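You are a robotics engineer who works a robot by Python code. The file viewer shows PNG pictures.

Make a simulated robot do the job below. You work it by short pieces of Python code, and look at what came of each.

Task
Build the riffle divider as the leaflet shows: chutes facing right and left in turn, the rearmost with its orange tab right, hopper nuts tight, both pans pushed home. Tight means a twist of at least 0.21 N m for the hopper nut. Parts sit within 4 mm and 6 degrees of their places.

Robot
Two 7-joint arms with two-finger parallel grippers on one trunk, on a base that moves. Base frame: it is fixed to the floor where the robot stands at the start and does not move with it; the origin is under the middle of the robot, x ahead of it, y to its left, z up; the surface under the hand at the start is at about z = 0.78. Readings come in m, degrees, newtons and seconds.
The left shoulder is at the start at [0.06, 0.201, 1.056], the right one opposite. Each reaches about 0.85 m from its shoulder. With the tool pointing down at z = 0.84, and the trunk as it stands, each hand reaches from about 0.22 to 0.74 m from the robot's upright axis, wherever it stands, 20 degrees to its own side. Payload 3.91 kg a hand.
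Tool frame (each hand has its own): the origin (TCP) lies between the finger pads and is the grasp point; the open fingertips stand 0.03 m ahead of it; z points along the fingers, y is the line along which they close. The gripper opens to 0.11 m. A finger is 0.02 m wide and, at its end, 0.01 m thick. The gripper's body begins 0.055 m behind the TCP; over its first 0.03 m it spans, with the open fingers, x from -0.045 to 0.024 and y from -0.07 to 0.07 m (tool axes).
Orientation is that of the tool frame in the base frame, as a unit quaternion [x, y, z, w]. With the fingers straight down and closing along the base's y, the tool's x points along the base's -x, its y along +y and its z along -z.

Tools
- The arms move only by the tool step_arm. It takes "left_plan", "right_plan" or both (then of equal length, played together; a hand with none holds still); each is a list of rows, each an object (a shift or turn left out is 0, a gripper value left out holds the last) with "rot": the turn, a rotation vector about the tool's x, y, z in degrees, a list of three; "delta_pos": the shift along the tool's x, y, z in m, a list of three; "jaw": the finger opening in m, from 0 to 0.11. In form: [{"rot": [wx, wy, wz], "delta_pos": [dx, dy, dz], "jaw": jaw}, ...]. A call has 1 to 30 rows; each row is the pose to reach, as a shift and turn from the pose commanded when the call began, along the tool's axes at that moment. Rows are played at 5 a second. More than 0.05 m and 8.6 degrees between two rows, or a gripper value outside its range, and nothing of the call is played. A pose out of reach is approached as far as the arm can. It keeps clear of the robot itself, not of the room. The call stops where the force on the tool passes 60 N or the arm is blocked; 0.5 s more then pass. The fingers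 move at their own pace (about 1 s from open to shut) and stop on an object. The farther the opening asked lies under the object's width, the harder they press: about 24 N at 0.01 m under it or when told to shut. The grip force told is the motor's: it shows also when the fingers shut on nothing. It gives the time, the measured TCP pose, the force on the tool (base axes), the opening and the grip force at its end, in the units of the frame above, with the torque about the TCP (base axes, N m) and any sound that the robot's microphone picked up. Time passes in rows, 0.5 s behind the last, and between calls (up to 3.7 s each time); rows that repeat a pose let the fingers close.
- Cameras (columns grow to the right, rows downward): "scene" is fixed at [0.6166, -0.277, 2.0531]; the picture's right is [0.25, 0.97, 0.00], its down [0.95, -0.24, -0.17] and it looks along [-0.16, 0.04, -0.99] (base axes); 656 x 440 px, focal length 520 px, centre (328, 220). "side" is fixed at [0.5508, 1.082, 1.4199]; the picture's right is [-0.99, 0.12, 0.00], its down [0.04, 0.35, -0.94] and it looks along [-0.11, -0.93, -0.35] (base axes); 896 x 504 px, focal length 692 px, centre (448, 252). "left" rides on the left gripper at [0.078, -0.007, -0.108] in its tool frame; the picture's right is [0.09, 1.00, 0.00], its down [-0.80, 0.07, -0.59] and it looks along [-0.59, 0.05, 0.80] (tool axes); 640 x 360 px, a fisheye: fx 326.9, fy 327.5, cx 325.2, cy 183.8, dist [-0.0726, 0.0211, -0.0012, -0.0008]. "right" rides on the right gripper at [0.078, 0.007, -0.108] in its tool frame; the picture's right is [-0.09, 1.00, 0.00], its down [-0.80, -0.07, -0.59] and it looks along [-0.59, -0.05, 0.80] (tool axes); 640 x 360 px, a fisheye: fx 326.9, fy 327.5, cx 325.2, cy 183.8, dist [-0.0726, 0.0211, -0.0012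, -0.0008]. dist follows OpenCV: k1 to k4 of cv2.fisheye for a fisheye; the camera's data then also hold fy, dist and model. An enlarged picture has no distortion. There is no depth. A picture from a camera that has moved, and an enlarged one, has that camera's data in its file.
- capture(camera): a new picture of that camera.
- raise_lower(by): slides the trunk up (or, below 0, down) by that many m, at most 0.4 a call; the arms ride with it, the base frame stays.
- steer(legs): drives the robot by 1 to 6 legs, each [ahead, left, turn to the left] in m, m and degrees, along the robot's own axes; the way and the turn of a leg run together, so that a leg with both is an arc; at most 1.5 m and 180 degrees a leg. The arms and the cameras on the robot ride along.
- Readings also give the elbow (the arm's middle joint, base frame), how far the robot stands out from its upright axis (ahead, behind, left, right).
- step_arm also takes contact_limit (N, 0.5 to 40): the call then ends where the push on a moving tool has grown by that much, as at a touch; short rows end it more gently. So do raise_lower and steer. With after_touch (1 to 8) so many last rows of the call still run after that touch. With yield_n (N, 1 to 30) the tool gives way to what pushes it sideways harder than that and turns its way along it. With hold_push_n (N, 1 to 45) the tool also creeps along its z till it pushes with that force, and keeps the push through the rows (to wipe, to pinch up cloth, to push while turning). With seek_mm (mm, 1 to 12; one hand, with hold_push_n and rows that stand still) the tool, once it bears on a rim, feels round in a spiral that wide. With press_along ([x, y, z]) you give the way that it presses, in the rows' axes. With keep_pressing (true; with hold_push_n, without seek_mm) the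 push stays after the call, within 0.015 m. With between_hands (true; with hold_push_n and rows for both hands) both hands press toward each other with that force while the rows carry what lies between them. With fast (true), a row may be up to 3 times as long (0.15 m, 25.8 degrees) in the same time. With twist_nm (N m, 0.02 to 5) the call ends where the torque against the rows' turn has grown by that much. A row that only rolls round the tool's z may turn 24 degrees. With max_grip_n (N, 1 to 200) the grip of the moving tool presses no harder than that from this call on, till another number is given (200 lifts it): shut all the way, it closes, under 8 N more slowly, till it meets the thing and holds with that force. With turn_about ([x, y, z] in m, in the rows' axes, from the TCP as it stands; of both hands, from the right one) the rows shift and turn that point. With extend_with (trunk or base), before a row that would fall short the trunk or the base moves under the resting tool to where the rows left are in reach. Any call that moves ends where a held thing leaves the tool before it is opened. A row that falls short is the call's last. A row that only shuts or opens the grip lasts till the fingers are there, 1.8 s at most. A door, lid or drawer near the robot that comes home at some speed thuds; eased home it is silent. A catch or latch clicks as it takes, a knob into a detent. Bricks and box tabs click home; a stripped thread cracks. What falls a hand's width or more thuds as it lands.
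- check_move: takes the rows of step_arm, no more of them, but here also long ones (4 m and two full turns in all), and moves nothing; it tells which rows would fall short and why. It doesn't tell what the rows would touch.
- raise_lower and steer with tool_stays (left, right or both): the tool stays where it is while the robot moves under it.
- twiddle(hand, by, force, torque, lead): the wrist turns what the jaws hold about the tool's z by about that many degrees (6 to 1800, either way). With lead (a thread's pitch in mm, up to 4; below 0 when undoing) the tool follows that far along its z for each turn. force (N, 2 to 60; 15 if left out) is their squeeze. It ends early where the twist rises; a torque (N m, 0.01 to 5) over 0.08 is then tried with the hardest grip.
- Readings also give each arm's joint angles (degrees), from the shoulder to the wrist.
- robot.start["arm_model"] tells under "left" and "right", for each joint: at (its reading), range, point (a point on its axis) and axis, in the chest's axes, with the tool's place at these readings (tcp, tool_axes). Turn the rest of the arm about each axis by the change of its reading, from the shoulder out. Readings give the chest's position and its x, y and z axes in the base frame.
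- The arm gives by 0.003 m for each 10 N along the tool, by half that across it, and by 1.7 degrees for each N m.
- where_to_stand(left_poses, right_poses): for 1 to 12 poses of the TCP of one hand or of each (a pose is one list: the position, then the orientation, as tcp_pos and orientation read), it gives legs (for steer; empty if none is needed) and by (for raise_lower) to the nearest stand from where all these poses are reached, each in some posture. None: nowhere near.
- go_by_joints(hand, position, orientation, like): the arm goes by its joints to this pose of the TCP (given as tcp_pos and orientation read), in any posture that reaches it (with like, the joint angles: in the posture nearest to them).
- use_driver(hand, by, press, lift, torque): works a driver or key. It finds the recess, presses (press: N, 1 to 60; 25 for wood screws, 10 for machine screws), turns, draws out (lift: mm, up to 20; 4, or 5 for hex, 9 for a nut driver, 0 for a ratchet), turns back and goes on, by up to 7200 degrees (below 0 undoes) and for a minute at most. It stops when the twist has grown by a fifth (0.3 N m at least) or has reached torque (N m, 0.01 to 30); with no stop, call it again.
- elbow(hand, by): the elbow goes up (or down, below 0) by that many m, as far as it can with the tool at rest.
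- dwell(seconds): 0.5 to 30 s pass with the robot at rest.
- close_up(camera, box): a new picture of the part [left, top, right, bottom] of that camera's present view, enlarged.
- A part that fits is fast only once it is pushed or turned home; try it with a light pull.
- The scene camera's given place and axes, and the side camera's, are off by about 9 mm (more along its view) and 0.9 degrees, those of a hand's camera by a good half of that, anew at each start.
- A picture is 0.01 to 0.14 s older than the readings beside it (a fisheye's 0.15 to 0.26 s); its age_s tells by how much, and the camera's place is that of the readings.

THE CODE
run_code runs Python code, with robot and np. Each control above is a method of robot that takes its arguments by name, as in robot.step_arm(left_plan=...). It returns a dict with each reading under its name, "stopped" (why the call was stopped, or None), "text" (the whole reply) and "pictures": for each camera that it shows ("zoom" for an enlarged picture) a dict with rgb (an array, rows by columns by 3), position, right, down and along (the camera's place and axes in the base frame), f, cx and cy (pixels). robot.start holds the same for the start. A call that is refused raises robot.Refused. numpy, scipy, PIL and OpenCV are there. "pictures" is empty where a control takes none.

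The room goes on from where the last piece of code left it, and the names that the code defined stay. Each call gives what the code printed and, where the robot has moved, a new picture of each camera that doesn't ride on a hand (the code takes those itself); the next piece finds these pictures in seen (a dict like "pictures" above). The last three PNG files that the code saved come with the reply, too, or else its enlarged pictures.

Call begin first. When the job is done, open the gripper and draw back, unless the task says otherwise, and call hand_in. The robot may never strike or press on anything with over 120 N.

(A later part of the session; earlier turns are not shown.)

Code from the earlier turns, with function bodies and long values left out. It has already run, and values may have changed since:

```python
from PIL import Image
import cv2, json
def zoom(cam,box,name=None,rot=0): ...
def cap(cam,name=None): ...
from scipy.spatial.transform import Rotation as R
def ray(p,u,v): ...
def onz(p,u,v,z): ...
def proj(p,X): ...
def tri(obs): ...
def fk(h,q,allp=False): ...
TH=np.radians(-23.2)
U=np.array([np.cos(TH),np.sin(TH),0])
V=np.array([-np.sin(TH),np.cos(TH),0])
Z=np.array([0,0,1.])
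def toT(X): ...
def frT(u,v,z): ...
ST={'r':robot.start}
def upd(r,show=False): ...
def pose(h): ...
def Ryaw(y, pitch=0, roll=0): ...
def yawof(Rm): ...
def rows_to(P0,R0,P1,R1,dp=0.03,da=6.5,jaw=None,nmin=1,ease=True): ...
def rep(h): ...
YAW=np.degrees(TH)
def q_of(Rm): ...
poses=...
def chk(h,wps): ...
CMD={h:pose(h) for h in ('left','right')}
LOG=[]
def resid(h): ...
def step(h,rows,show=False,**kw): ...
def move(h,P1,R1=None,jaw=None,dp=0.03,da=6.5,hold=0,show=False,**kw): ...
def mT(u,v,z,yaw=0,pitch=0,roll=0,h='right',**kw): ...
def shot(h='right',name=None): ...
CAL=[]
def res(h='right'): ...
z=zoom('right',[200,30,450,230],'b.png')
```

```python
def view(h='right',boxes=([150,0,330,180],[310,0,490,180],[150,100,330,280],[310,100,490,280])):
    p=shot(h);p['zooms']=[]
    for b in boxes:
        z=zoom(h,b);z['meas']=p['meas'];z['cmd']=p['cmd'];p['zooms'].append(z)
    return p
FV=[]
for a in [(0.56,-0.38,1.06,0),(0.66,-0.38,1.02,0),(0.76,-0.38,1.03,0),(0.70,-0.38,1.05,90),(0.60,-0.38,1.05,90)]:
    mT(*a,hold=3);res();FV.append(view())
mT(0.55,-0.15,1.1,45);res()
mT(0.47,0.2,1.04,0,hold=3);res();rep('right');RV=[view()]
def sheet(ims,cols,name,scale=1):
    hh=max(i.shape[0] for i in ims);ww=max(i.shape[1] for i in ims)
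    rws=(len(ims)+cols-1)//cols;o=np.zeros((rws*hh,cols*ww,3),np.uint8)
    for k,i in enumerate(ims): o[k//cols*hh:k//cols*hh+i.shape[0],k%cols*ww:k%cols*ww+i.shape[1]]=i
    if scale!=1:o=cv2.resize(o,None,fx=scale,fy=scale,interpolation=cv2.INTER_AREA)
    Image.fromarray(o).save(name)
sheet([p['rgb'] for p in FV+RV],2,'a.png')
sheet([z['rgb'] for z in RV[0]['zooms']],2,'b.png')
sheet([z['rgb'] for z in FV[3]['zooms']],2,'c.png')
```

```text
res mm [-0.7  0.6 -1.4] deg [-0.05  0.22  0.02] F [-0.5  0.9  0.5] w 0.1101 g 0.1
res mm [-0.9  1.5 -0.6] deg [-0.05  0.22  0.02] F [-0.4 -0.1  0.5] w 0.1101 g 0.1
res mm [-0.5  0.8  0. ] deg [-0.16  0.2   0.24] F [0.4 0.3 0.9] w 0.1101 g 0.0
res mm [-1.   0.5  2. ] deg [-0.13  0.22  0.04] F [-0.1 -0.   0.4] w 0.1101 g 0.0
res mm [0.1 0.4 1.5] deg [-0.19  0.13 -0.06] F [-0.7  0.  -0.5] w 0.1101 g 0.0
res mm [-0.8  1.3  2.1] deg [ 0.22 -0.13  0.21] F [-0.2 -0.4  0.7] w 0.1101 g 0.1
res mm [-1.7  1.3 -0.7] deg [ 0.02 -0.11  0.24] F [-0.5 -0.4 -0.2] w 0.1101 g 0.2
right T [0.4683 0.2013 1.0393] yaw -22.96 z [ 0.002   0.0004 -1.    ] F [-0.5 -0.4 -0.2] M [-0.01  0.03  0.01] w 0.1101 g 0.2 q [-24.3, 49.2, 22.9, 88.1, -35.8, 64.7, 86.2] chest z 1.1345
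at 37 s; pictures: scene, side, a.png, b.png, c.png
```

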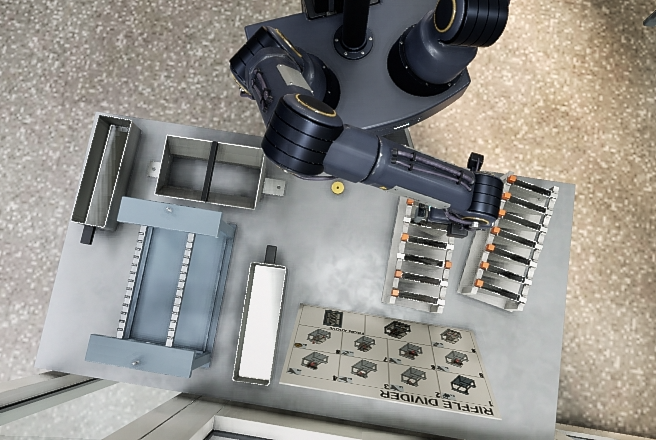

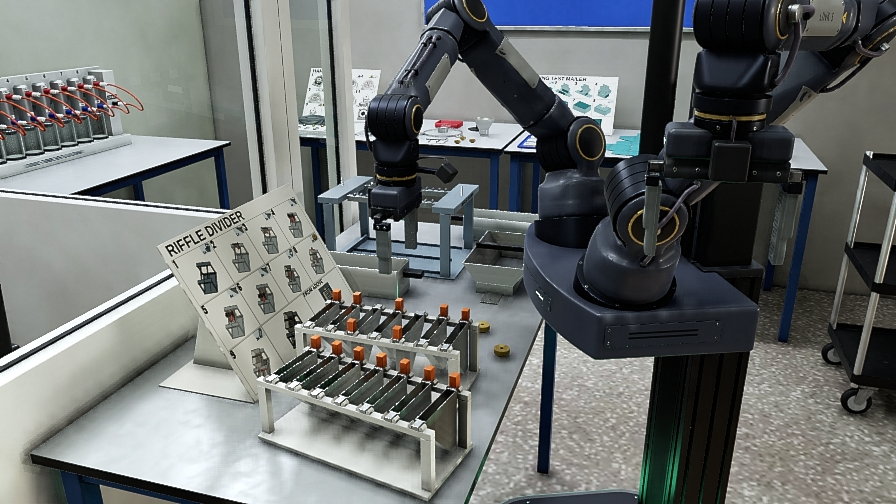

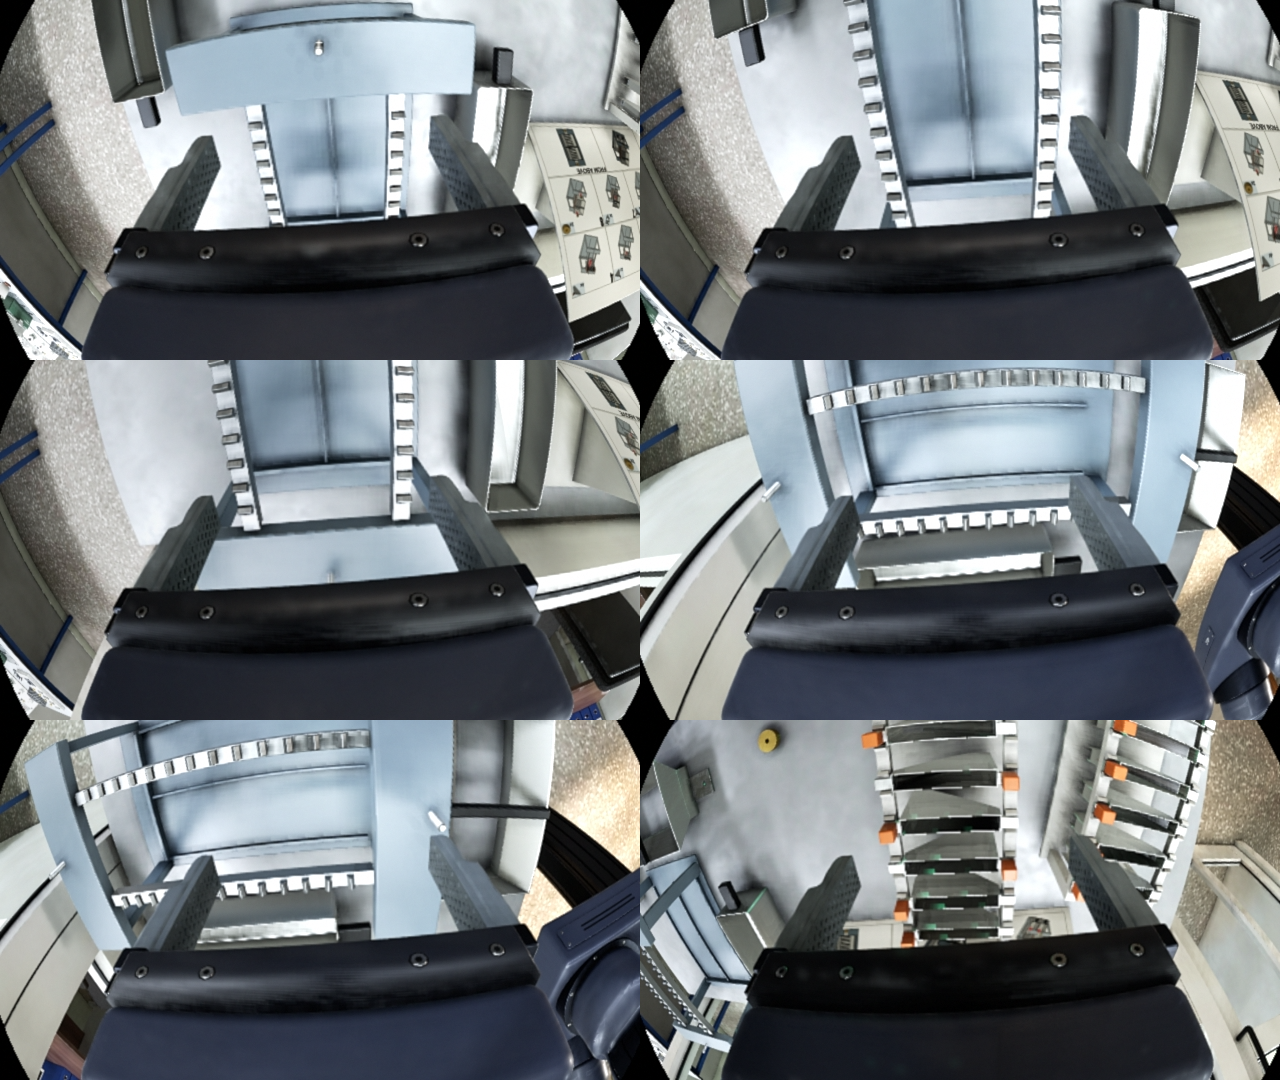

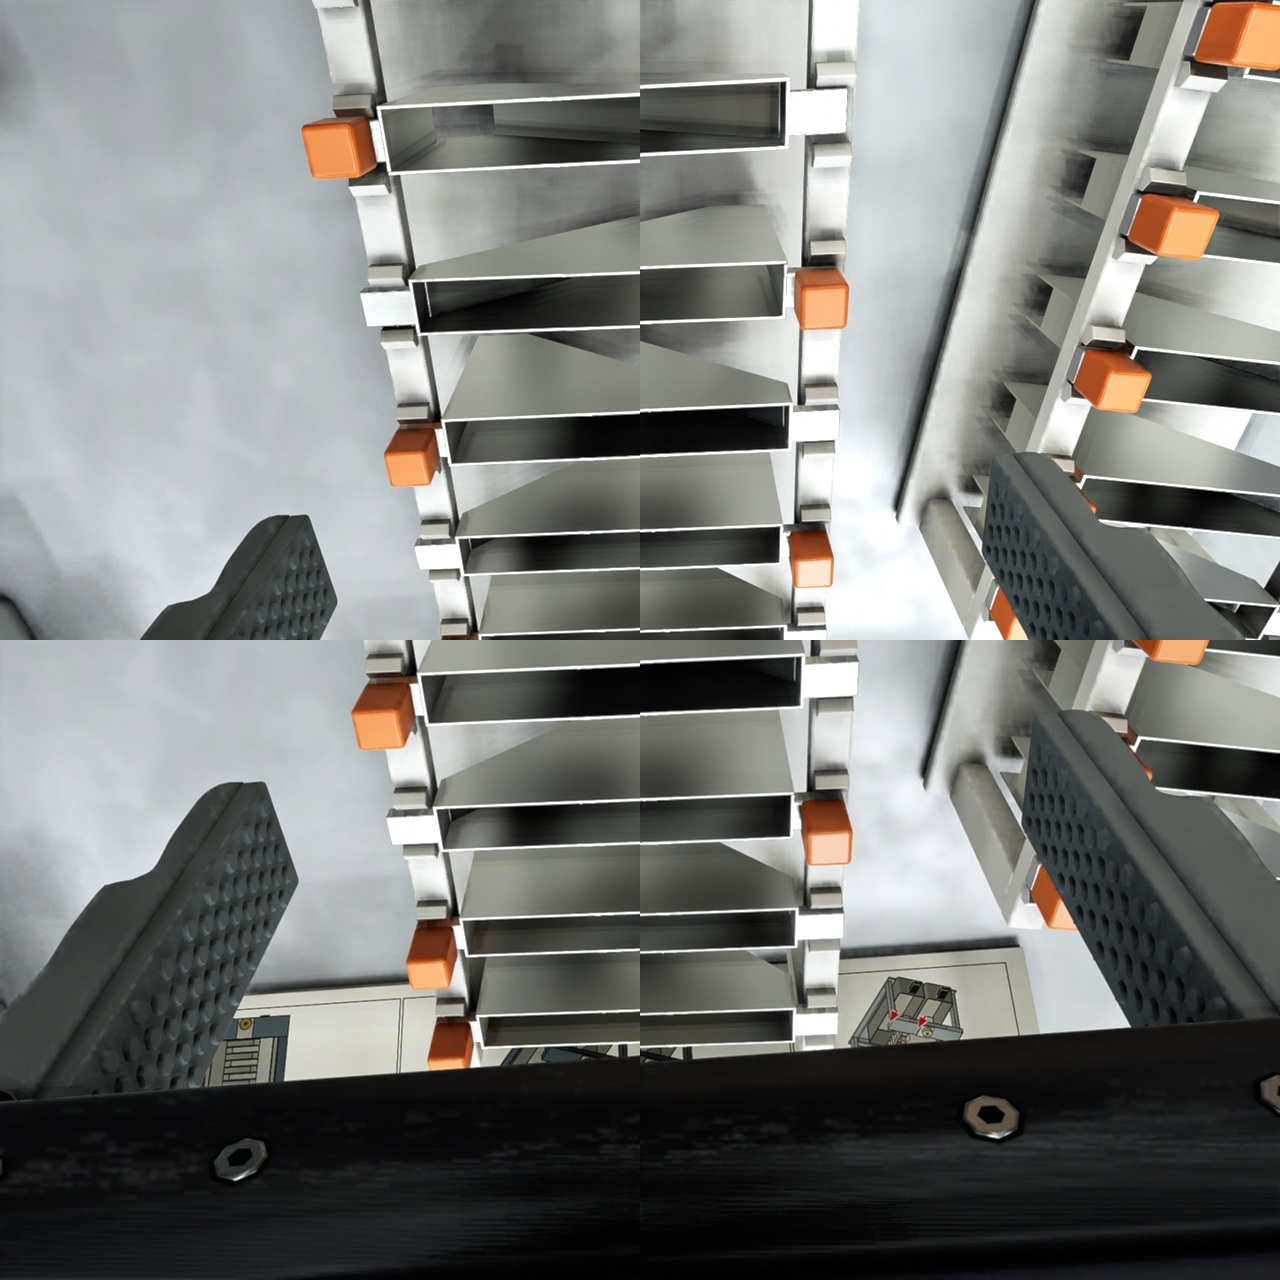

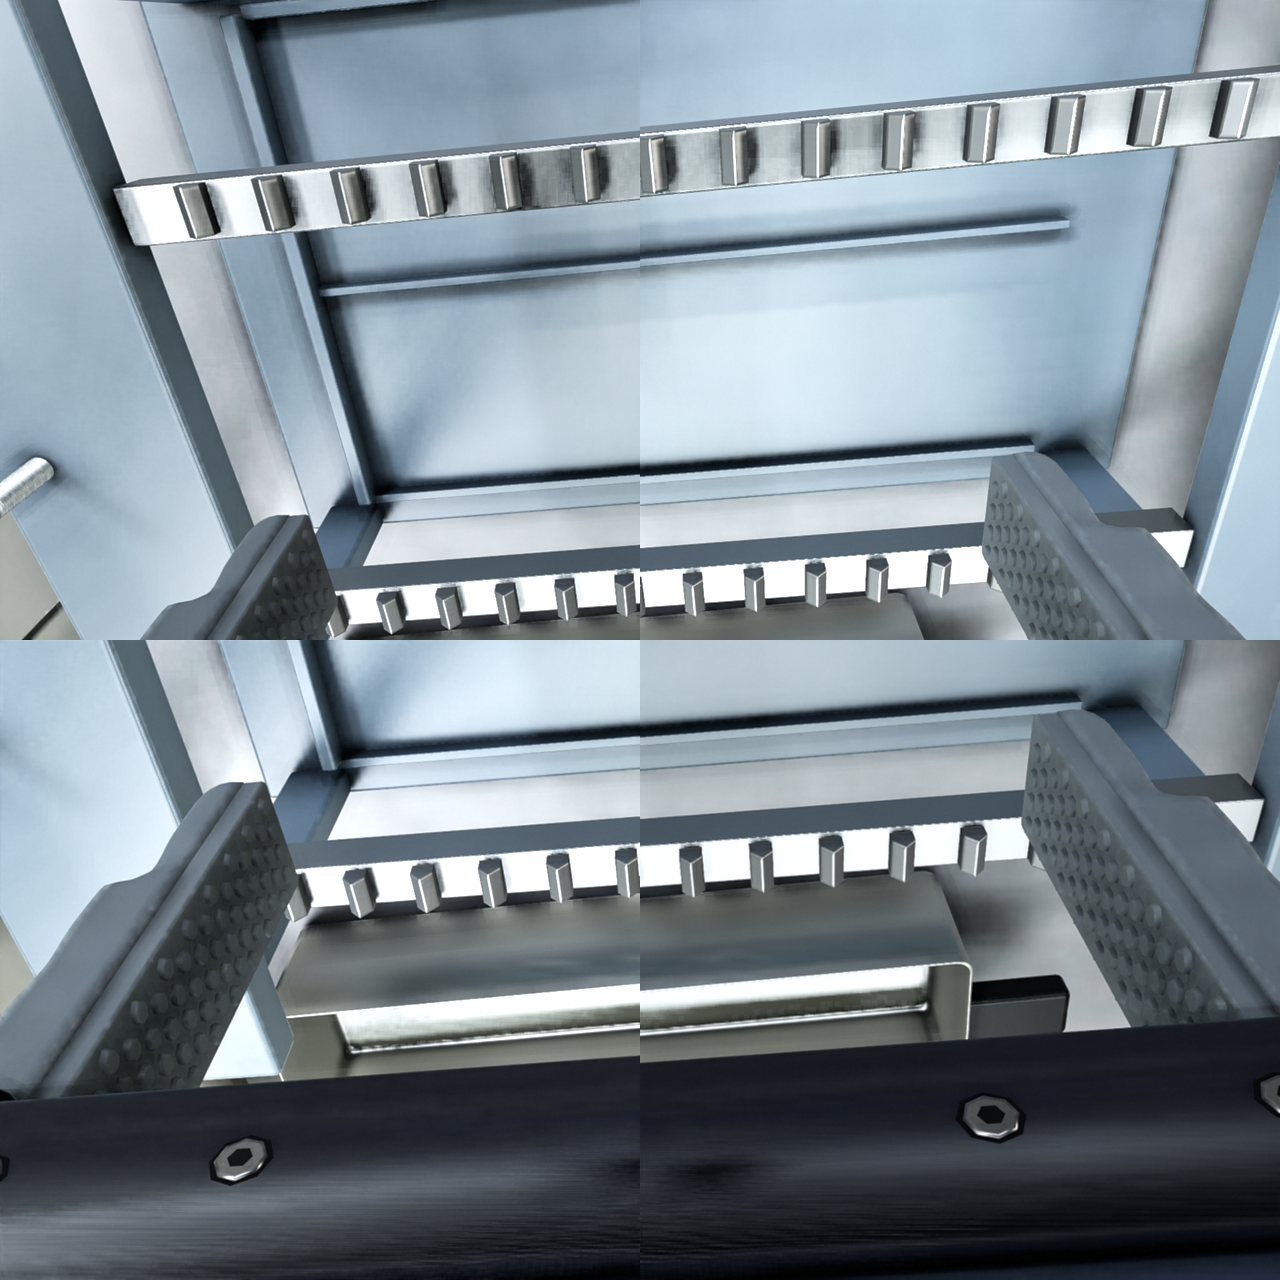

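```python
for a in [(0.40,0.19,1.02,0),(0.38,0.33,1.02,-11),(0.50,0.30,1.00,-11),(0.53,0.19,0.99,0),(0.45,0.12,1.08,45),(0.47,0.18,1.06,90),(0.45,0.32,1.03,90),(0.52,0.24,1.08,135),(0.55,0.19,1.03,178),(0.45,0.19,1.00,178),(0.50,0.33,1.03,169),(0.40,0.35,1.00,169),(0.48,0.25,1.08,90),(0.48,0.28,1.06,-45)]:
    mT(*a,hold=3);res();RV.append(view())
rep('right')
sheet([p['rgb'] for p in RV],3,'a.png',0.7)
```

```text
res mm [-0.   0.6 -0.6] deg [ 0.02 -0.11  0.24] F [-0.3  0.6  0.5] w 0.1101 g 0.0
res mm [-1.   2.3  0.5] deg [0.   0.   0.01] F [ 0.8 -0.9  0.9] w 0.1101 g 0.2
res mm [-1.3  0.7 -0.5] deg [-0.01  0.11  0.01] F [-0.5 -0.8  0.2] w 0.1101 g 0.2
res mm [-0.6  2.1 -0.2] deg [ 0.11  0.02 -0.34] F [-0.   0.3  0.4] w 0.1101 g 0.1
res mm [-1.1 -0.3 -0.8] deg [ 0.16 -0.03  0.1 ] F [ 0.8 -0.9  0.6] w 0.1101 g 0.1
res mm [-1.2  1.  -0.3] deg [-0.19  0.13  0.04] F [ 0.2 -0.1 -0.7] w 0.1101 g 0.1
res mm [-0.2  0.3 -0.5] deg [-0.19  0.13 -0.06] F [ 0.5  0.  -1. ] w 0.1101 g 0.0
res mm [ 0.8  1.3 -0.5] deg [-0.18  0.27  0.06] F [-0.6 -0.1 -0.5] w 0.1101 g 0.0
res mm [-1.7  1.   0. ] deg [-0.13  0.09 -0.34] F [ 0.8  0.  -0.2] w 0.1101 g 0.0
res mm [-0.8  0.6  0. ] deg [-0.13  0.09 -0.34] F [ 0.1 -0.4  0.2] w 0.1101 g 0.1
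res mm [-0.6  0.2  1. ] deg [-0.37  0.19  0.23] F [0.  0.4 0.5] w 0.1101 g 0.1
res mm [-0.5  2.5 -0.6] deg [-0.37  0.19  0.23] F [-0.   0.5 -0.3] w 0.1101 g 0.0
res mm [-1.2  0.5 -0.4] deg [-0.29  0.19  0.2 ] F [-0.2  0.3 -0.1] w 0.1101 g 0.0
res mm [-1.6  1.  -0.7] deg [0.16 0.2  0.22] F [ 0.  -0.1  0.1] w 0.1101 g 0.1
right T [0.4784 0.281  1.0593] yaw -67.98 z [-0.0036  0.0027 -1.    ] F [ 0.  -0.1  0.1] M [0.01 0.02 0.05] w 0.1101 g 0.1 q [-34.1, 59.1, 16.0, 65.9, -29.0, 73.3, 125.0] chest z 1.1354
at 73 s; pictures: scene, side, a.png
```

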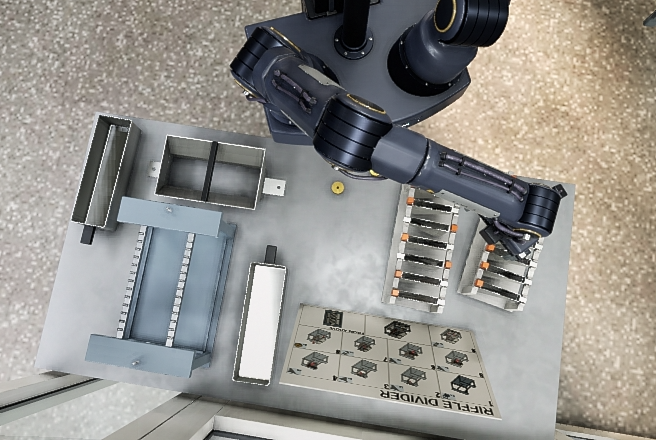

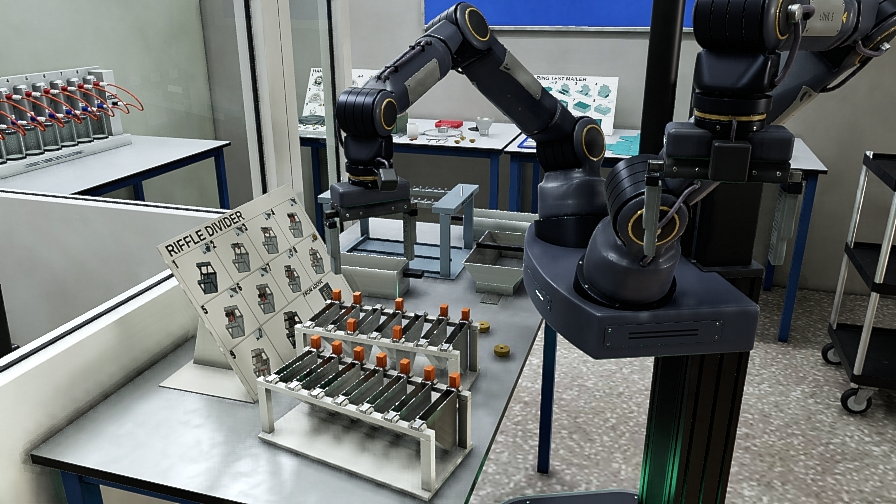

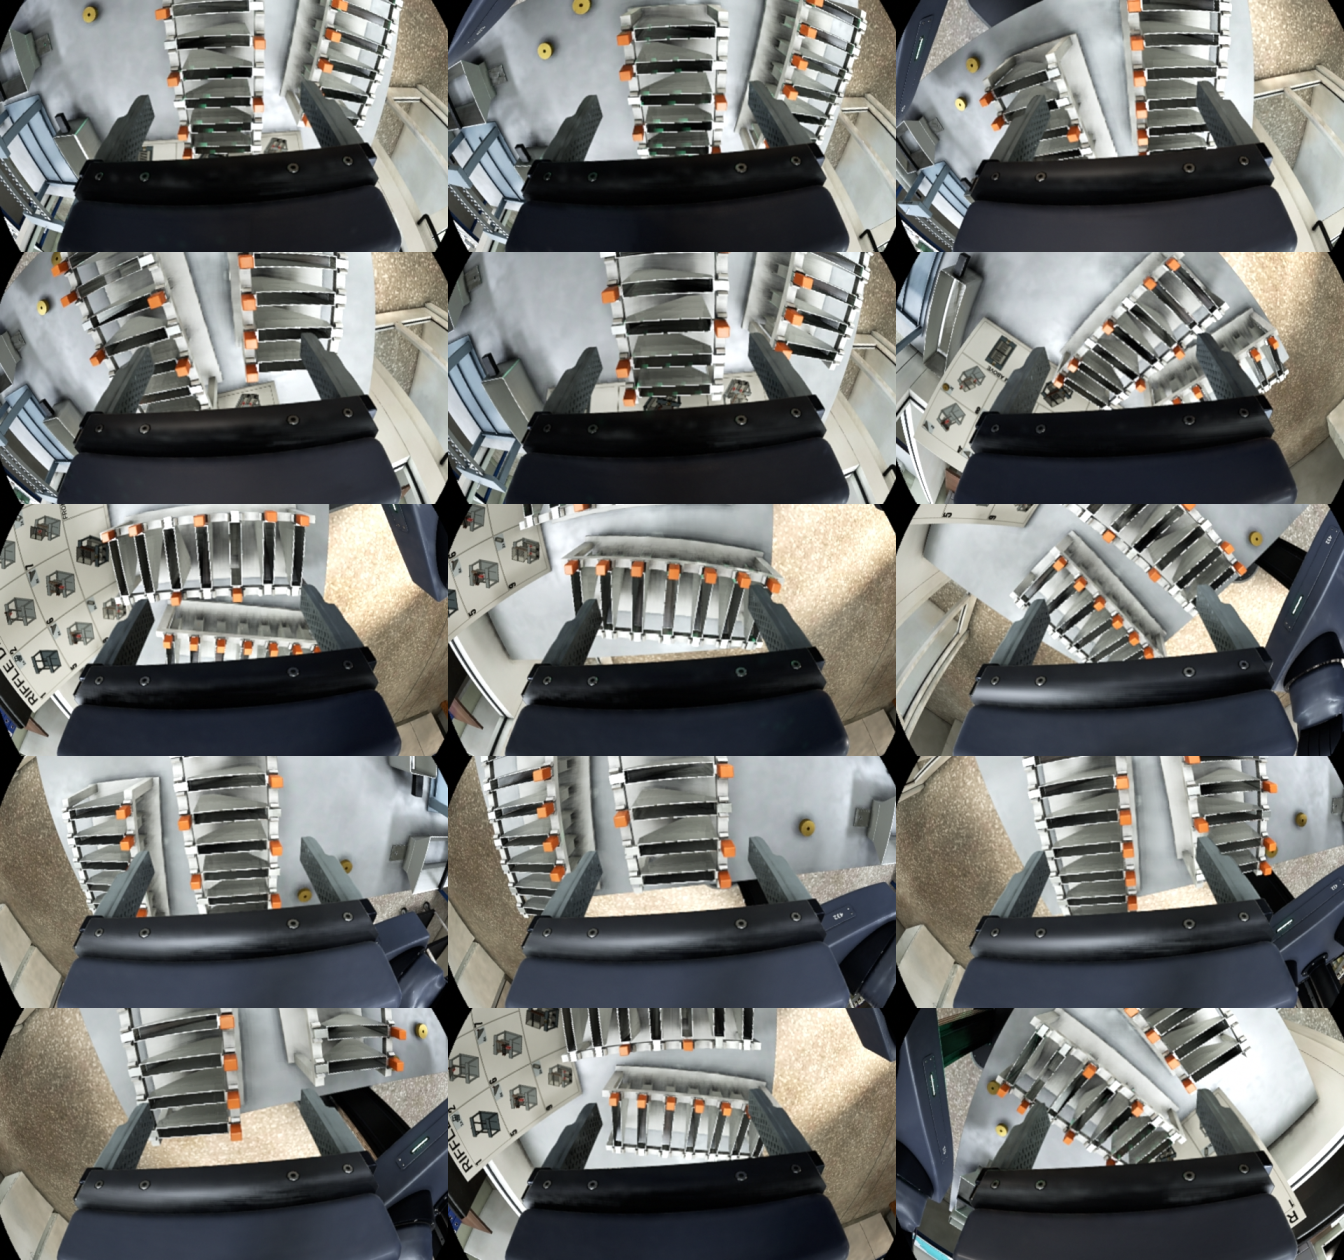

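```python
from scipy.optimize import least_squares
from scipy.spatial import ConvexHull
def camR(p): return np.stack([p['right'],p['down'],p['along']],1)
allv=FV+RV
Rct=R.from_matrix([p['meas'][1].T@camR(p) for p in allv]).mean().as_matrix()
tct=np.mean([p['meas'][1].T@(p['position']-p['meas'][0]) for p in allv],0)
print(Rct,tct,np.std([p['meas'][1].T@(p['position']-p['meas'][0]) for p in allv],0))
print('zoom axes same as cam:',max(np.abs(camR(z)-camR(RV[0])).max() for z in RV[0]['zooms']))
def orange(rgb):
    hsv=cv2.cvtColor(rgb,cv2.COLOR_RGB2HSV).astype(int)
    f=rgb.astype(float)
    m=((hsv[...,0]<=16)|(hsv[...,0]>=176))&(hsv[...,1]>105)&(hsv[...,2]>70)
    return cv2.morphologyEx(m.astype(np.uint8),cv2.MORPH_OPEN,np.ones((3,3),np.uint8))
def blobs(rgb,amin=150):
    m=orange(rgb);cs,_=cv2.findContours(m,cv2.RETR_EXTERNAL,cv2.CHAIN_APPROX_NONE);out=[]
    for c in cs:
        hcont=cv2.convexHull(c);M=cv2.moments(hcont)
        if M['m00']<amin: continue
        x,y,w,h=cv2.boundingRect(c)
        if x<2 or y<2 or x+w>rgb.shape[1]-2 or y+h>rgb.shape[0]-2: continue
        out.append((M['m10']/M['m00'],M['m01']/M['m00'],M['m00']+0.5*cv2.arcLength(hcont,True),c[:,0]))
    return out
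T0=np.array([[0.366,0.136],[0.4076,0.1342],[0.4555,0.2408],[0.4926,0.1329],[0.5398,0.2367],[0.5761,0.1299],[0.6183,0.1277],[0.3225,0.3584],[0.3644,0.3492],[0.405,0.3415],[0.4467,0.3335],[0.4878,0.3254],[0.5289,0.3168],[0.57,0.309]])
TAB0=np.array([frT(u,v,0.892) for u,v in T0]);TYAW=np.array([-2.]*7+[-11.]*7)
obs=[]
for i,p in enumerate(RV):
    for z in p['zooms']:
        pr=proj(z,TAB0)
        for cx,cy,A,c in blobs(z['rgb']):
            X=onz(z,cx,cy,0.892);d=np.linalg.norm(TAB0-X,axis=1);k=d.argmin()
            if d[k]<0.018: obs.append((i,z,k,cx,cy,A))
print(len(obs))
sg=np.array([[a,b,c] for a in(-1,1) for b in(-1,1) for c in(-1,1)])*0.5
def mkcam(z,P,Rm,he):
    Rc=Rm@R.from_rotvec(he[3:6]).as_matrix()@Rct
    q=dict(z);q.update(position=P+Rm@(tct+he[:3]),right=Rc[:,0],down=Rc[:,1],along=Rc[:,2]);return q
def hullc(pts):
    M=cv2.moments(cv2.convexHull((pts-pts[0]).astype(np.float32)));return M['m10']/M['m00']+pts[0,0],M['m01']/M['m00']+pts[0,1],M['m00']
OFF=frT(-0.0008,0.0010,-0.0003);ROFF=R.from_rotvec(frT(-0.07,0.12,0.08),degrees=True).as_matrix()
def vpose(p,d):
    P=p['cmd'][0]+OFF;Rm=ROFF@p['cmd'][1]
    return P+d[:3],R.from_rotvec(d[3:]).as_matrix()@Rm
nV=len(RV)
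def fun(x,obs):
    he=x[:6];w,hh=x[6:8];tabs=TAB0+x[8:50].reshape(14,3);dv=x[50:].reshape(nV,6);out=[]
    ps=[vpose(p,d) for p,d in zip(RV,dv)]
    for i,z,k,cx,cy,A in obs:
        q=mkcam(z,*ps[i],he)
        cor=tabs[k]+(sg*[w,w,hh])@R.from_euler('z',YAW+TYAW[k],degrees=True).as_matrix().T
        a,b,ar=hullc(proj(q,cor));out+=[a-cx,b-cy,(np.sqrt(ar)-np.sqrt(A))]
    return np.concatenate([out,(dv/np.array([.0005]*3+[np.radians(.15)]*3)).ravel()*1.0])
from scipy.sparse import lil_matrix
def solve(obs,x0):
    Sp=lil_matrix((len(obs)*3+nV*6,len(x0)),dtype=int)
    for n,(i,z,k,*_) in enumerate(obs):
        Sp[3*n:3*n+3,:8]=1;Sp[3*n:3*n+3,8+3*k:11+3*k]=1;Sp[3*n:3*n+3,50+6*i:56+6*i]=1
    for j in range(nV*6):Sp[len(obs)*3+j,50+j]=1
    from scipy.optimize._numdiff import approx_derivative,group_columns
    g=group_columns(Sp)
    jac=lambda x,obs: approx_derivative(lambda y:fun(y,obs),x,abs_step=2e-5,sparsity=(Sp,g)).toarray()
    return least_squares(fun,x0,jac=jac,args=(obs,),loss='soft_l1',x_scale=1e-3,max_nfev=25)
x0=np.zeros(50+6*nV);x0[6:8]=.012,.02
s=solve(obs,x0);e=s.fun[:3*len(obs)].reshape(-1,3);good=[o for o,ee in zip(obs,e) if np.abs(ee).max()<2.0];print(len(good))
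s=solve(good,s.x);e=s.fun[:3*len(good)].reshape(-1,3);print('rms',e.std(0))
cov=np.linalg.inv(s.jac.T@s.jac);sd=np.sqrt(np.diag(cov))
print('he mm',s.x[:3]*1e3,sd[:3]*1e3,'deg',np.degrees(s.x[3:6]),np.degrees(sd[3:6]),'tab',s.x[6:8])
TAB=TAB0+s.x[8:50].reshape(14,3);print(toT(TAB),sd[8:11])
dv=s.x[50:].reshape(nV,6);print(np.c_[toT(dv[:,:3])*1e3,np.degrees(toT(dv[:,3:]))].round(2))
```

```text
[[-0.0875 -0.8013 -0.5919]
 [ 0.9962 -0.0704 -0.0519]
 [-0.0001 -0.5941  0.8044]] [ 0.0781  0.007  -0.1091] [0.0008 0.0013 0.0009]
zoom axes same as cam: 0.0
159
131
rms [0.2768 0.351  0.7755]
he mm [  -0.6167    0.1603 2057.1366] [   1.5933    1.9688 1828.8823] deg [-0.4045  0.3943 -0.3965] [0.0864 0.1009 0.8352] tab [0.0124 0.0175]
[[ 0.3668  0.1381 -1.1642]
 [ 0.4076  0.1339 -1.1641]
 [ 0.455   0.2393 -1.1641]
 [ 0.4925  0.1337 -1.1652]
 [ 0.5384  0.2368 -1.1641]
 [ 0.5763  0.131  -1.1659]
 [ 0.6176  0.1294 -1.1638]
 [ 0.3204  0.3556 -1.1632]
 [ 0.3615  0.348  -1.1636]
 [ 0.4025  0.3403 -1.1637]
 [ 0.4438  0.3327 -1.1638]
 [ 0.485   0.3251 -1.164 ]
 [ 0.526   0.3173 -1.1639]
 [ 0.5672  0.3097 -1.1641]] [0.0043 0.0026 1.8289]
[[-0.01  0.04  0.12  0.04 -0.01  0.11]
 [ 0.01 -0.01  0.38 -0.02 -0.02 -0.01]
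 [-0.02 -0.01  0.31 -0.02  0.02 -0.01]
 [ 0.    0.02 -0.06  0.02  0.03  0.01]
 [ 0.02 -0.01  0.3   0.05 -0.02 -0.41]
 [ 0.   -0.04  0.55  0.   -0.04  0.02]
 [-0.01  0.05 -0.31  0.   -0.03 -0.05]
 [-0.03  0.   -0.13 -0.01  0.03 -0.11]
 [ 0.02 -0.02  0.1   0.05 -0.01  0.1 ]
 [ 0.01  0.02 -0.53  0.03 -0.03 -0.13]
 [-0.    0.   -0.03  0.   -0.02 -0.24]
 [-0.01 -0.01 -0.25 -0.02  0.03  0.23]
 [ 0.   -0.   -0.05 -0.01  0.02  0.17]
 [ 0.01 -0.    0.   -0.   -0.    0.08]
 [ 0.   -0.01 -0.37  0.04  0.03  0.02]]
at 73 s; pictures: none, as the robot has not moved
```

```python
for p in FV+RV:
    a=toT(p['position']-(p['cmd'][0]+p['cmd'][1]@np.array([0.078,0.007,-0.108])))*1e3
    b=toT(R.from_matrix(camR(p)@(p['cmd'][1]@Rct).T).as_rotvec(degrees=True))
    c=toT(p['meas'][0]-p['cmd'][0])*1e3
    print(a.round(1),b.round(2),c.round(1))
for a in [(0.46,0.2,1.03,0,25,0),(0.42,0.2,1.03,0,-20,0),(0.45,0.24,1.03,0,0,25),(0.45,0.16,1.03,0,0,-25),(0.45,0.24,1.04,90,25,0),(0.45,0.15,1.03,90,-20,0)]:
    mT(*a,hold=3);res();RV.append(view())
mT(0.47,0.15,1.06,0);res()
sheet([p['rgb'] for p in RV[-6:]],3,'a.png',0.7)
```

```text
[-0.3 -0.5  1.3] [0.08 0.05 0.12] [-0.7  0.6 -1.4]
[-0.4 -0.5  2.4] [0.03 0.06 0.11] [-0.9  1.5 -0.6]
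[-0.7 -0.9  1.2] [-0.05  0.1   0.14] [-0.5  0.8  0. ]
[-0.7 -0.   1.8] [-0.07  0.26  0.07] [-1.   0.5  2. ]
[-0.8  0.1  1.6] [-0.06  0.22 -0.01] [0.1 0.4 1.5]
[-2.9  0.5  0.2] [0.01 0.04 0.17] [-1.7  1.3 -0.7]
[-1.5 -1.2  0.9] [-0.01 -0.05  0.17] [-0.   0.6 -0.6]
[-0.8  0.3  1.8] [-0.05  0.07  0.09] [-1.   2.3  0.5]
[-1.8  1.2 -0.4] [-0.1   0.13  0.07] [-1.3  0.7 -0.5]
[-1.5  0.3  1. ] [ 0.13 -0.06 -0.36] [-0.6  2.1 -0.2]
[-1.6 -0.7  1.3] [ 0.16  0.   -0.08] [-1.1 -0.3 -0.8]
[-0.6  1.3  2.2] [-0.41  0.07 -0.01] [-1.2  1.  -0.3]
[-2.3  1.5  1. ] [-0.39  0.   -0.18] [-0.2  0.3 -0.5]
[-0.7  2.2  1.1] [-0.13  0.24  0.15] [ 0.8  1.3 -0.5]
[-0.7 -0.5  1. ] [-0.15  0.1  -0.23] [-1.7  1.   0. ]
[-2.  -0.1 -0.1] [-0.27  0.13 -0.23] [-0.8  0.6  0. ]
[-0.9  0.6  0.6] [-0.33  0.1   0.33] [-0.6  0.2  1. ]
[-0.6  1.3  0. ] [-0.33  0.07  0.24] [-0.5  2.5 -0.6]
[-0.4  0.9  1.4] [-0.17  0.27  0.14] [-1.2  0.5 -0.4]
[-0.9  0.9  0. ] [-0.    0.3   0.07] [-1.6  1.  -0.7]
res mm [-0.8  1.7  0.3] deg [0.06 0.02 0.01] F [ 0.5 -0.6 -0.1] w 0.1101 g 0.1
res mm [-1.8  2.  -0.5] deg [-0.19 -0.16 -0.16] F [ 0.4  0.4 -1.1] w 0.1101 g 0.0
res mm [-1.1  1.   0.4] deg [-0.11 -0.04 -0.31] F [-0.4 -0.5  0.1] w 0.1101 g 0.1
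res mm [-1.7  0.8  1.7] deg [-0.2  -0.22  0.  ] F [-0.3 -0.6  0.7] w 0.1101 g 0.1
res mm [ 0.4  0.7 -0.2] deg [-0.13  0.12  0.1 ] F [ 0.9  0.5 -0.4] w 0.1101 g 0.1
res mm [-1.1  1.1  1. ] deg [-0.13 -0.01  0.09] F [ 0.3 -0.7 -0.7] w 0.1101 g 0.0
res mm [-1.1 -0.2  0.8] deg [-0.47  0.02  0.02] F [-0.3  1.2 -0.5] w 0.1101 g 0.1
at 94 s; pictures: scene, side, a.png
```

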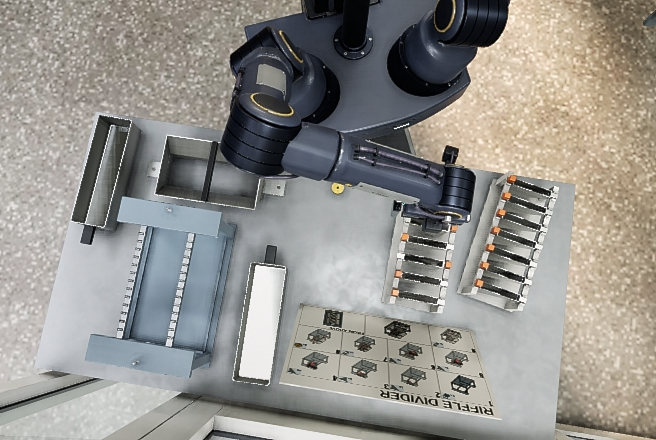

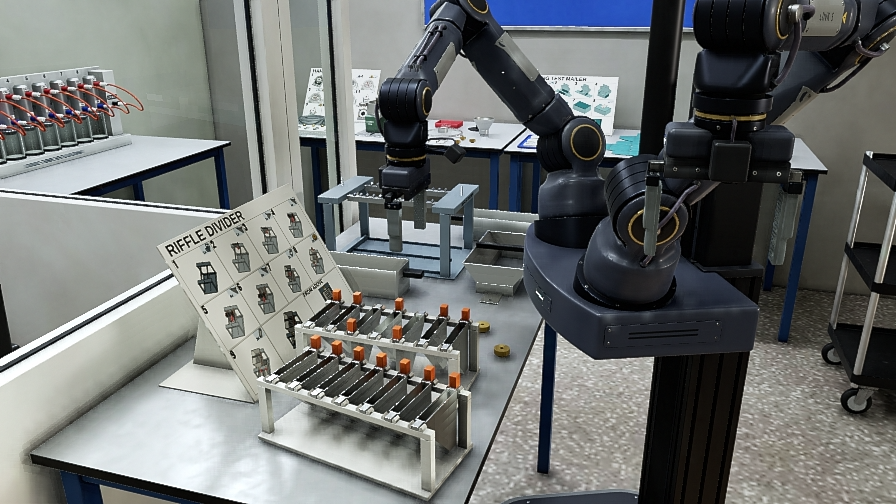

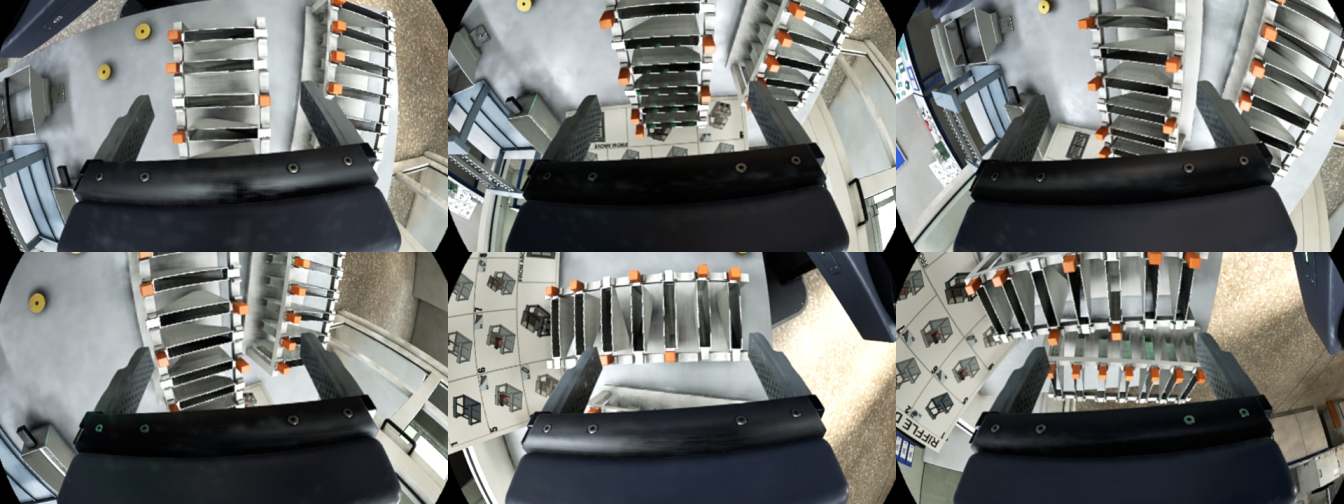

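```python
obs=[]
for i,p in enumerate(RV):
    for z in p['zooms']:
        for cx,cy,A,c in blobs(z['rgb']):
            X=onz(z,cx,cy,0.892);d=np.linalg.norm(TAB0-X,axis=1);k=d.argmin()
            if d[k]<0.018: obs.append((i,z,k,cx,cy,A))
L=np.array([np.r_[l[2],l[3]] for l in LOG if l[0]=='right'][8:]);print(L.mean(0),L.std(0))
OFF=frT(*(L.mean(0)[:3]*1e-3))
nV=len(RV)
for mode in ('cmd','cam','mix'):
    def vpose(p,d):
        P=p['cmd'][0]+OFF;Rc=camR(p)@Rct.T
        Rm={'cmd':ROFF@p['cmd'][1],'cam':Rc,'mix':R.from_matrix([ROFF@p['cmd'][1],Rc]).mean([1,2]).as_matrix()}[mode]
        return P+d[:3],R.from_rotvec(d[3:]).as_matrix()@R.from_matrix(Rm).as_matrix()
    x0=np.zeros(50+6*nV);x0[6:8]=.012,.02
    s=solve(obs,x0);e=s.fun[:3*len(obs)].reshape(-1,3);good=[o for o,ee in zip(obs,e) if np.abs(ee).max()<2.0];print(mode,len(good))
    s=solve(good,s.x);e=s.fun[:3*len(good)].reshape(-1,3);print('rms',e.std(0),s.cost)
    cov=np.linalg.inv(s.jac.T@s.jac);sd=np.sqrt(np.diag(cov))
    print('he mm',s.x[:3]*1e3,sd[:3]*1e3,'deg',np.degrees(s.x[3:6]),np.degrees(sd[3:6]),'tab',s.x[6:8])
    dv=s.x[50:].reshape(nV,6);print(np.c_[toT(dv[:,:3])*1e3,np.degrees(toT(dv[:,3:]))].std(0))
TAB=TAB0+s.x[8:50].reshape(14,3);print(toT(TAB),sd[8:11]);HE=s.x[:6].copy()
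```

```text
[-0.8694  0.9703  0.192  -0.1066  0.0528  0.0182] [0.6585 0.7017 0.8818 0.1702 0.1282 0.1857]
cmd 189
rms [0.3012 0.4255 0.8381] 92.70146405806739
he mm [-0.6241  1.5079 -5.2042] [0.393  0.3847 0.902 ] deg [-0.3831  0.4446  0.4112] [0.074  0.0792 0.1197] tab [0.0123 0.0177]
[0.2354 0.3739 0.2379 0.0804 0.0651 0.147 ]
cam 188
rms [0.2784 0.3756 0.8406] 82.17120055753534
he mm [-0.6368  1.4399 -5.2465] [0.3808 0.3797 0.8626] deg [-0.3127  0.4187  0.2845] [0.0737 0.0772 0.1178] tab [0.0123 0.0177]
[0.2405 0.3533 0.2289 0.088  0.0605 0.0522]
mix 188
rms [0.2844 0.3805 0.8352] 81.80651830129776
he mm [-0.612   1.4593 -5.2387] [0.3807 0.3793 0.869 ] deg [-0.338   0.4225  0.3307] [0.0729 0.0767 0.1174] tab [0.0123 0.0177]
[0.2265 0.3503 0.224  0.077  0.0517 0.0692]
[[0.3697 0.1413 0.8986]
 [0.4104 0.1366 0.8987]
 [0.4591 0.2414 0.8987]
 [0.4953 0.1353 0.8978]
 [0.5425 0.2378 0.8986]
 [0.579  0.1314 0.8979]
 [0.6207 0.1293 0.8989]
 [0.326  0.3594 0.8994]
 [0.3669 0.3513 0.8989]
 [0.4079 0.3431 0.8988]
 [0.4491 0.335  0.8987]
 [0.4902 0.3268 0.8986]
 [0.5312 0.3186 0.8985]
 [0.5724 0.3104 0.8984]] [0.0003 0.0003 0.0008]
at 94 s; pictures: none, as the robot has not moved
```

```python
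def tpose(p):
    Rc=camR(p)@Rct.T
    return p['cmd'][0]+OFF,R.from_matrix([ROFF@p['cmd'][1],Rc]).mean([1,2]).as_matrix()
def cc(z): return mkcam(z,*tpose(z),HE)
def toolcam(z): return mkcam(z,np.zeros(3),np.eye(3),HE)
def draw(img,cam,segs,col=(255,0,0),th=1):
    for sgm in segs:
        pts=proj(cam,np.array(sgm));cv2.polylines(img,[(pts*16).round().astype(np.int32)],False,col,th,cv2.LINE_AA,4)
    return img
def hz(box,h='right'):
    z=zoom(h,box);z['meas']=pose(h);z['cmd']=CMD[h];return z
ims=[]
for b in ([170,110,250,190],[405,95,485,175]):
    z=hz(b);im=z['rgb'].copy()
    for sy in(-1,1):
        draw(im,toolcam(z),[[[.01,sy*.055,0],[.01,sy*.055,.03],[-.01,sy*.055,.03],[-.01,sy*.055,0],[.01,sy*.055,0]],[[.01,sy*.055,.03],[.01,sy*.065,.03]]])
    ims.append(im)
sheet(ims,2,'a.png')
def ortho(cams,u0,u1,v0,v1,z,ppm=4000,grid=0.01):
    # picture: up = +u, left = +v
    us=u1-(np.arange(int((u1-u0)*ppm))+.0)/ppm;vs=v1-(np.arange(int((v1-v0)*ppm))+.0)/ppm
    UU,VV=np.meshgrid(us,vs,indexing='ij');X=UU.reshape(-1,1)*U+VV.reshape(-1,1)*V+z*Z
    o=np.zeros(UU.shape+(3,),np.uint8);done=np.zeros(UU.shape,bool)
    for c in cams:
        pr=proj(c,X).reshape(*UU.shape,2).astype(np.float32);H,W=c['rgb'].shape[:2]
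        ok=(pr[...,0]>0)&(pr[...,0]<W-1)&(pr[...,1]>0)&(pr[...,1]<H-1)&~done
        im=cv2.remap(c['rgb'],pr[...,0],pr[...,1],cv2.INTER_LINEAR);o[ok]=im[ok];done|=ok
    if grid:
        for u in np.arange(np.ceil(u0/grid)*grid,u1,grid):
            y=int(round((u1-u)*ppm));cv2.line(o,(0,y),(12,y),(255,0,0),1);cv2.putText(o,'%d'%round(u*1000),(14,y+4),0,0.35,(255,0,0),1)
            for v in np.arange(np.ceil(v0/grid)*grid,v1,grid): cv2.circle(o,(int(round((v1-v)*ppm)),y),1,(255,0,0),-1)
        for v in np.arange(np.ceil(v0/grid)*grid,v1,grid):
            x=int(round((v1-v)*ppm));cv2.line(o,(x,0),(x,8),(255,0,0),1);cv2.putText(o,'%d'%round(v*1000),(x-14,20),0,0.33,(255,0,0),1)
    return o
sheet([ortho([cc(z) for z in p['zooms']]+[cc(p)],0.49,0.87,-0.45,-0.30,0.95,3000,0.02) for p in (FV[0],FV[1],FV[2],FV[3])],4,'b.png')
sheet([z['rgb'] for z in FV[2]['zooms']],2,'c.png')
```

```text
at 94 s; pictures: a.png, b.png, c.png
```

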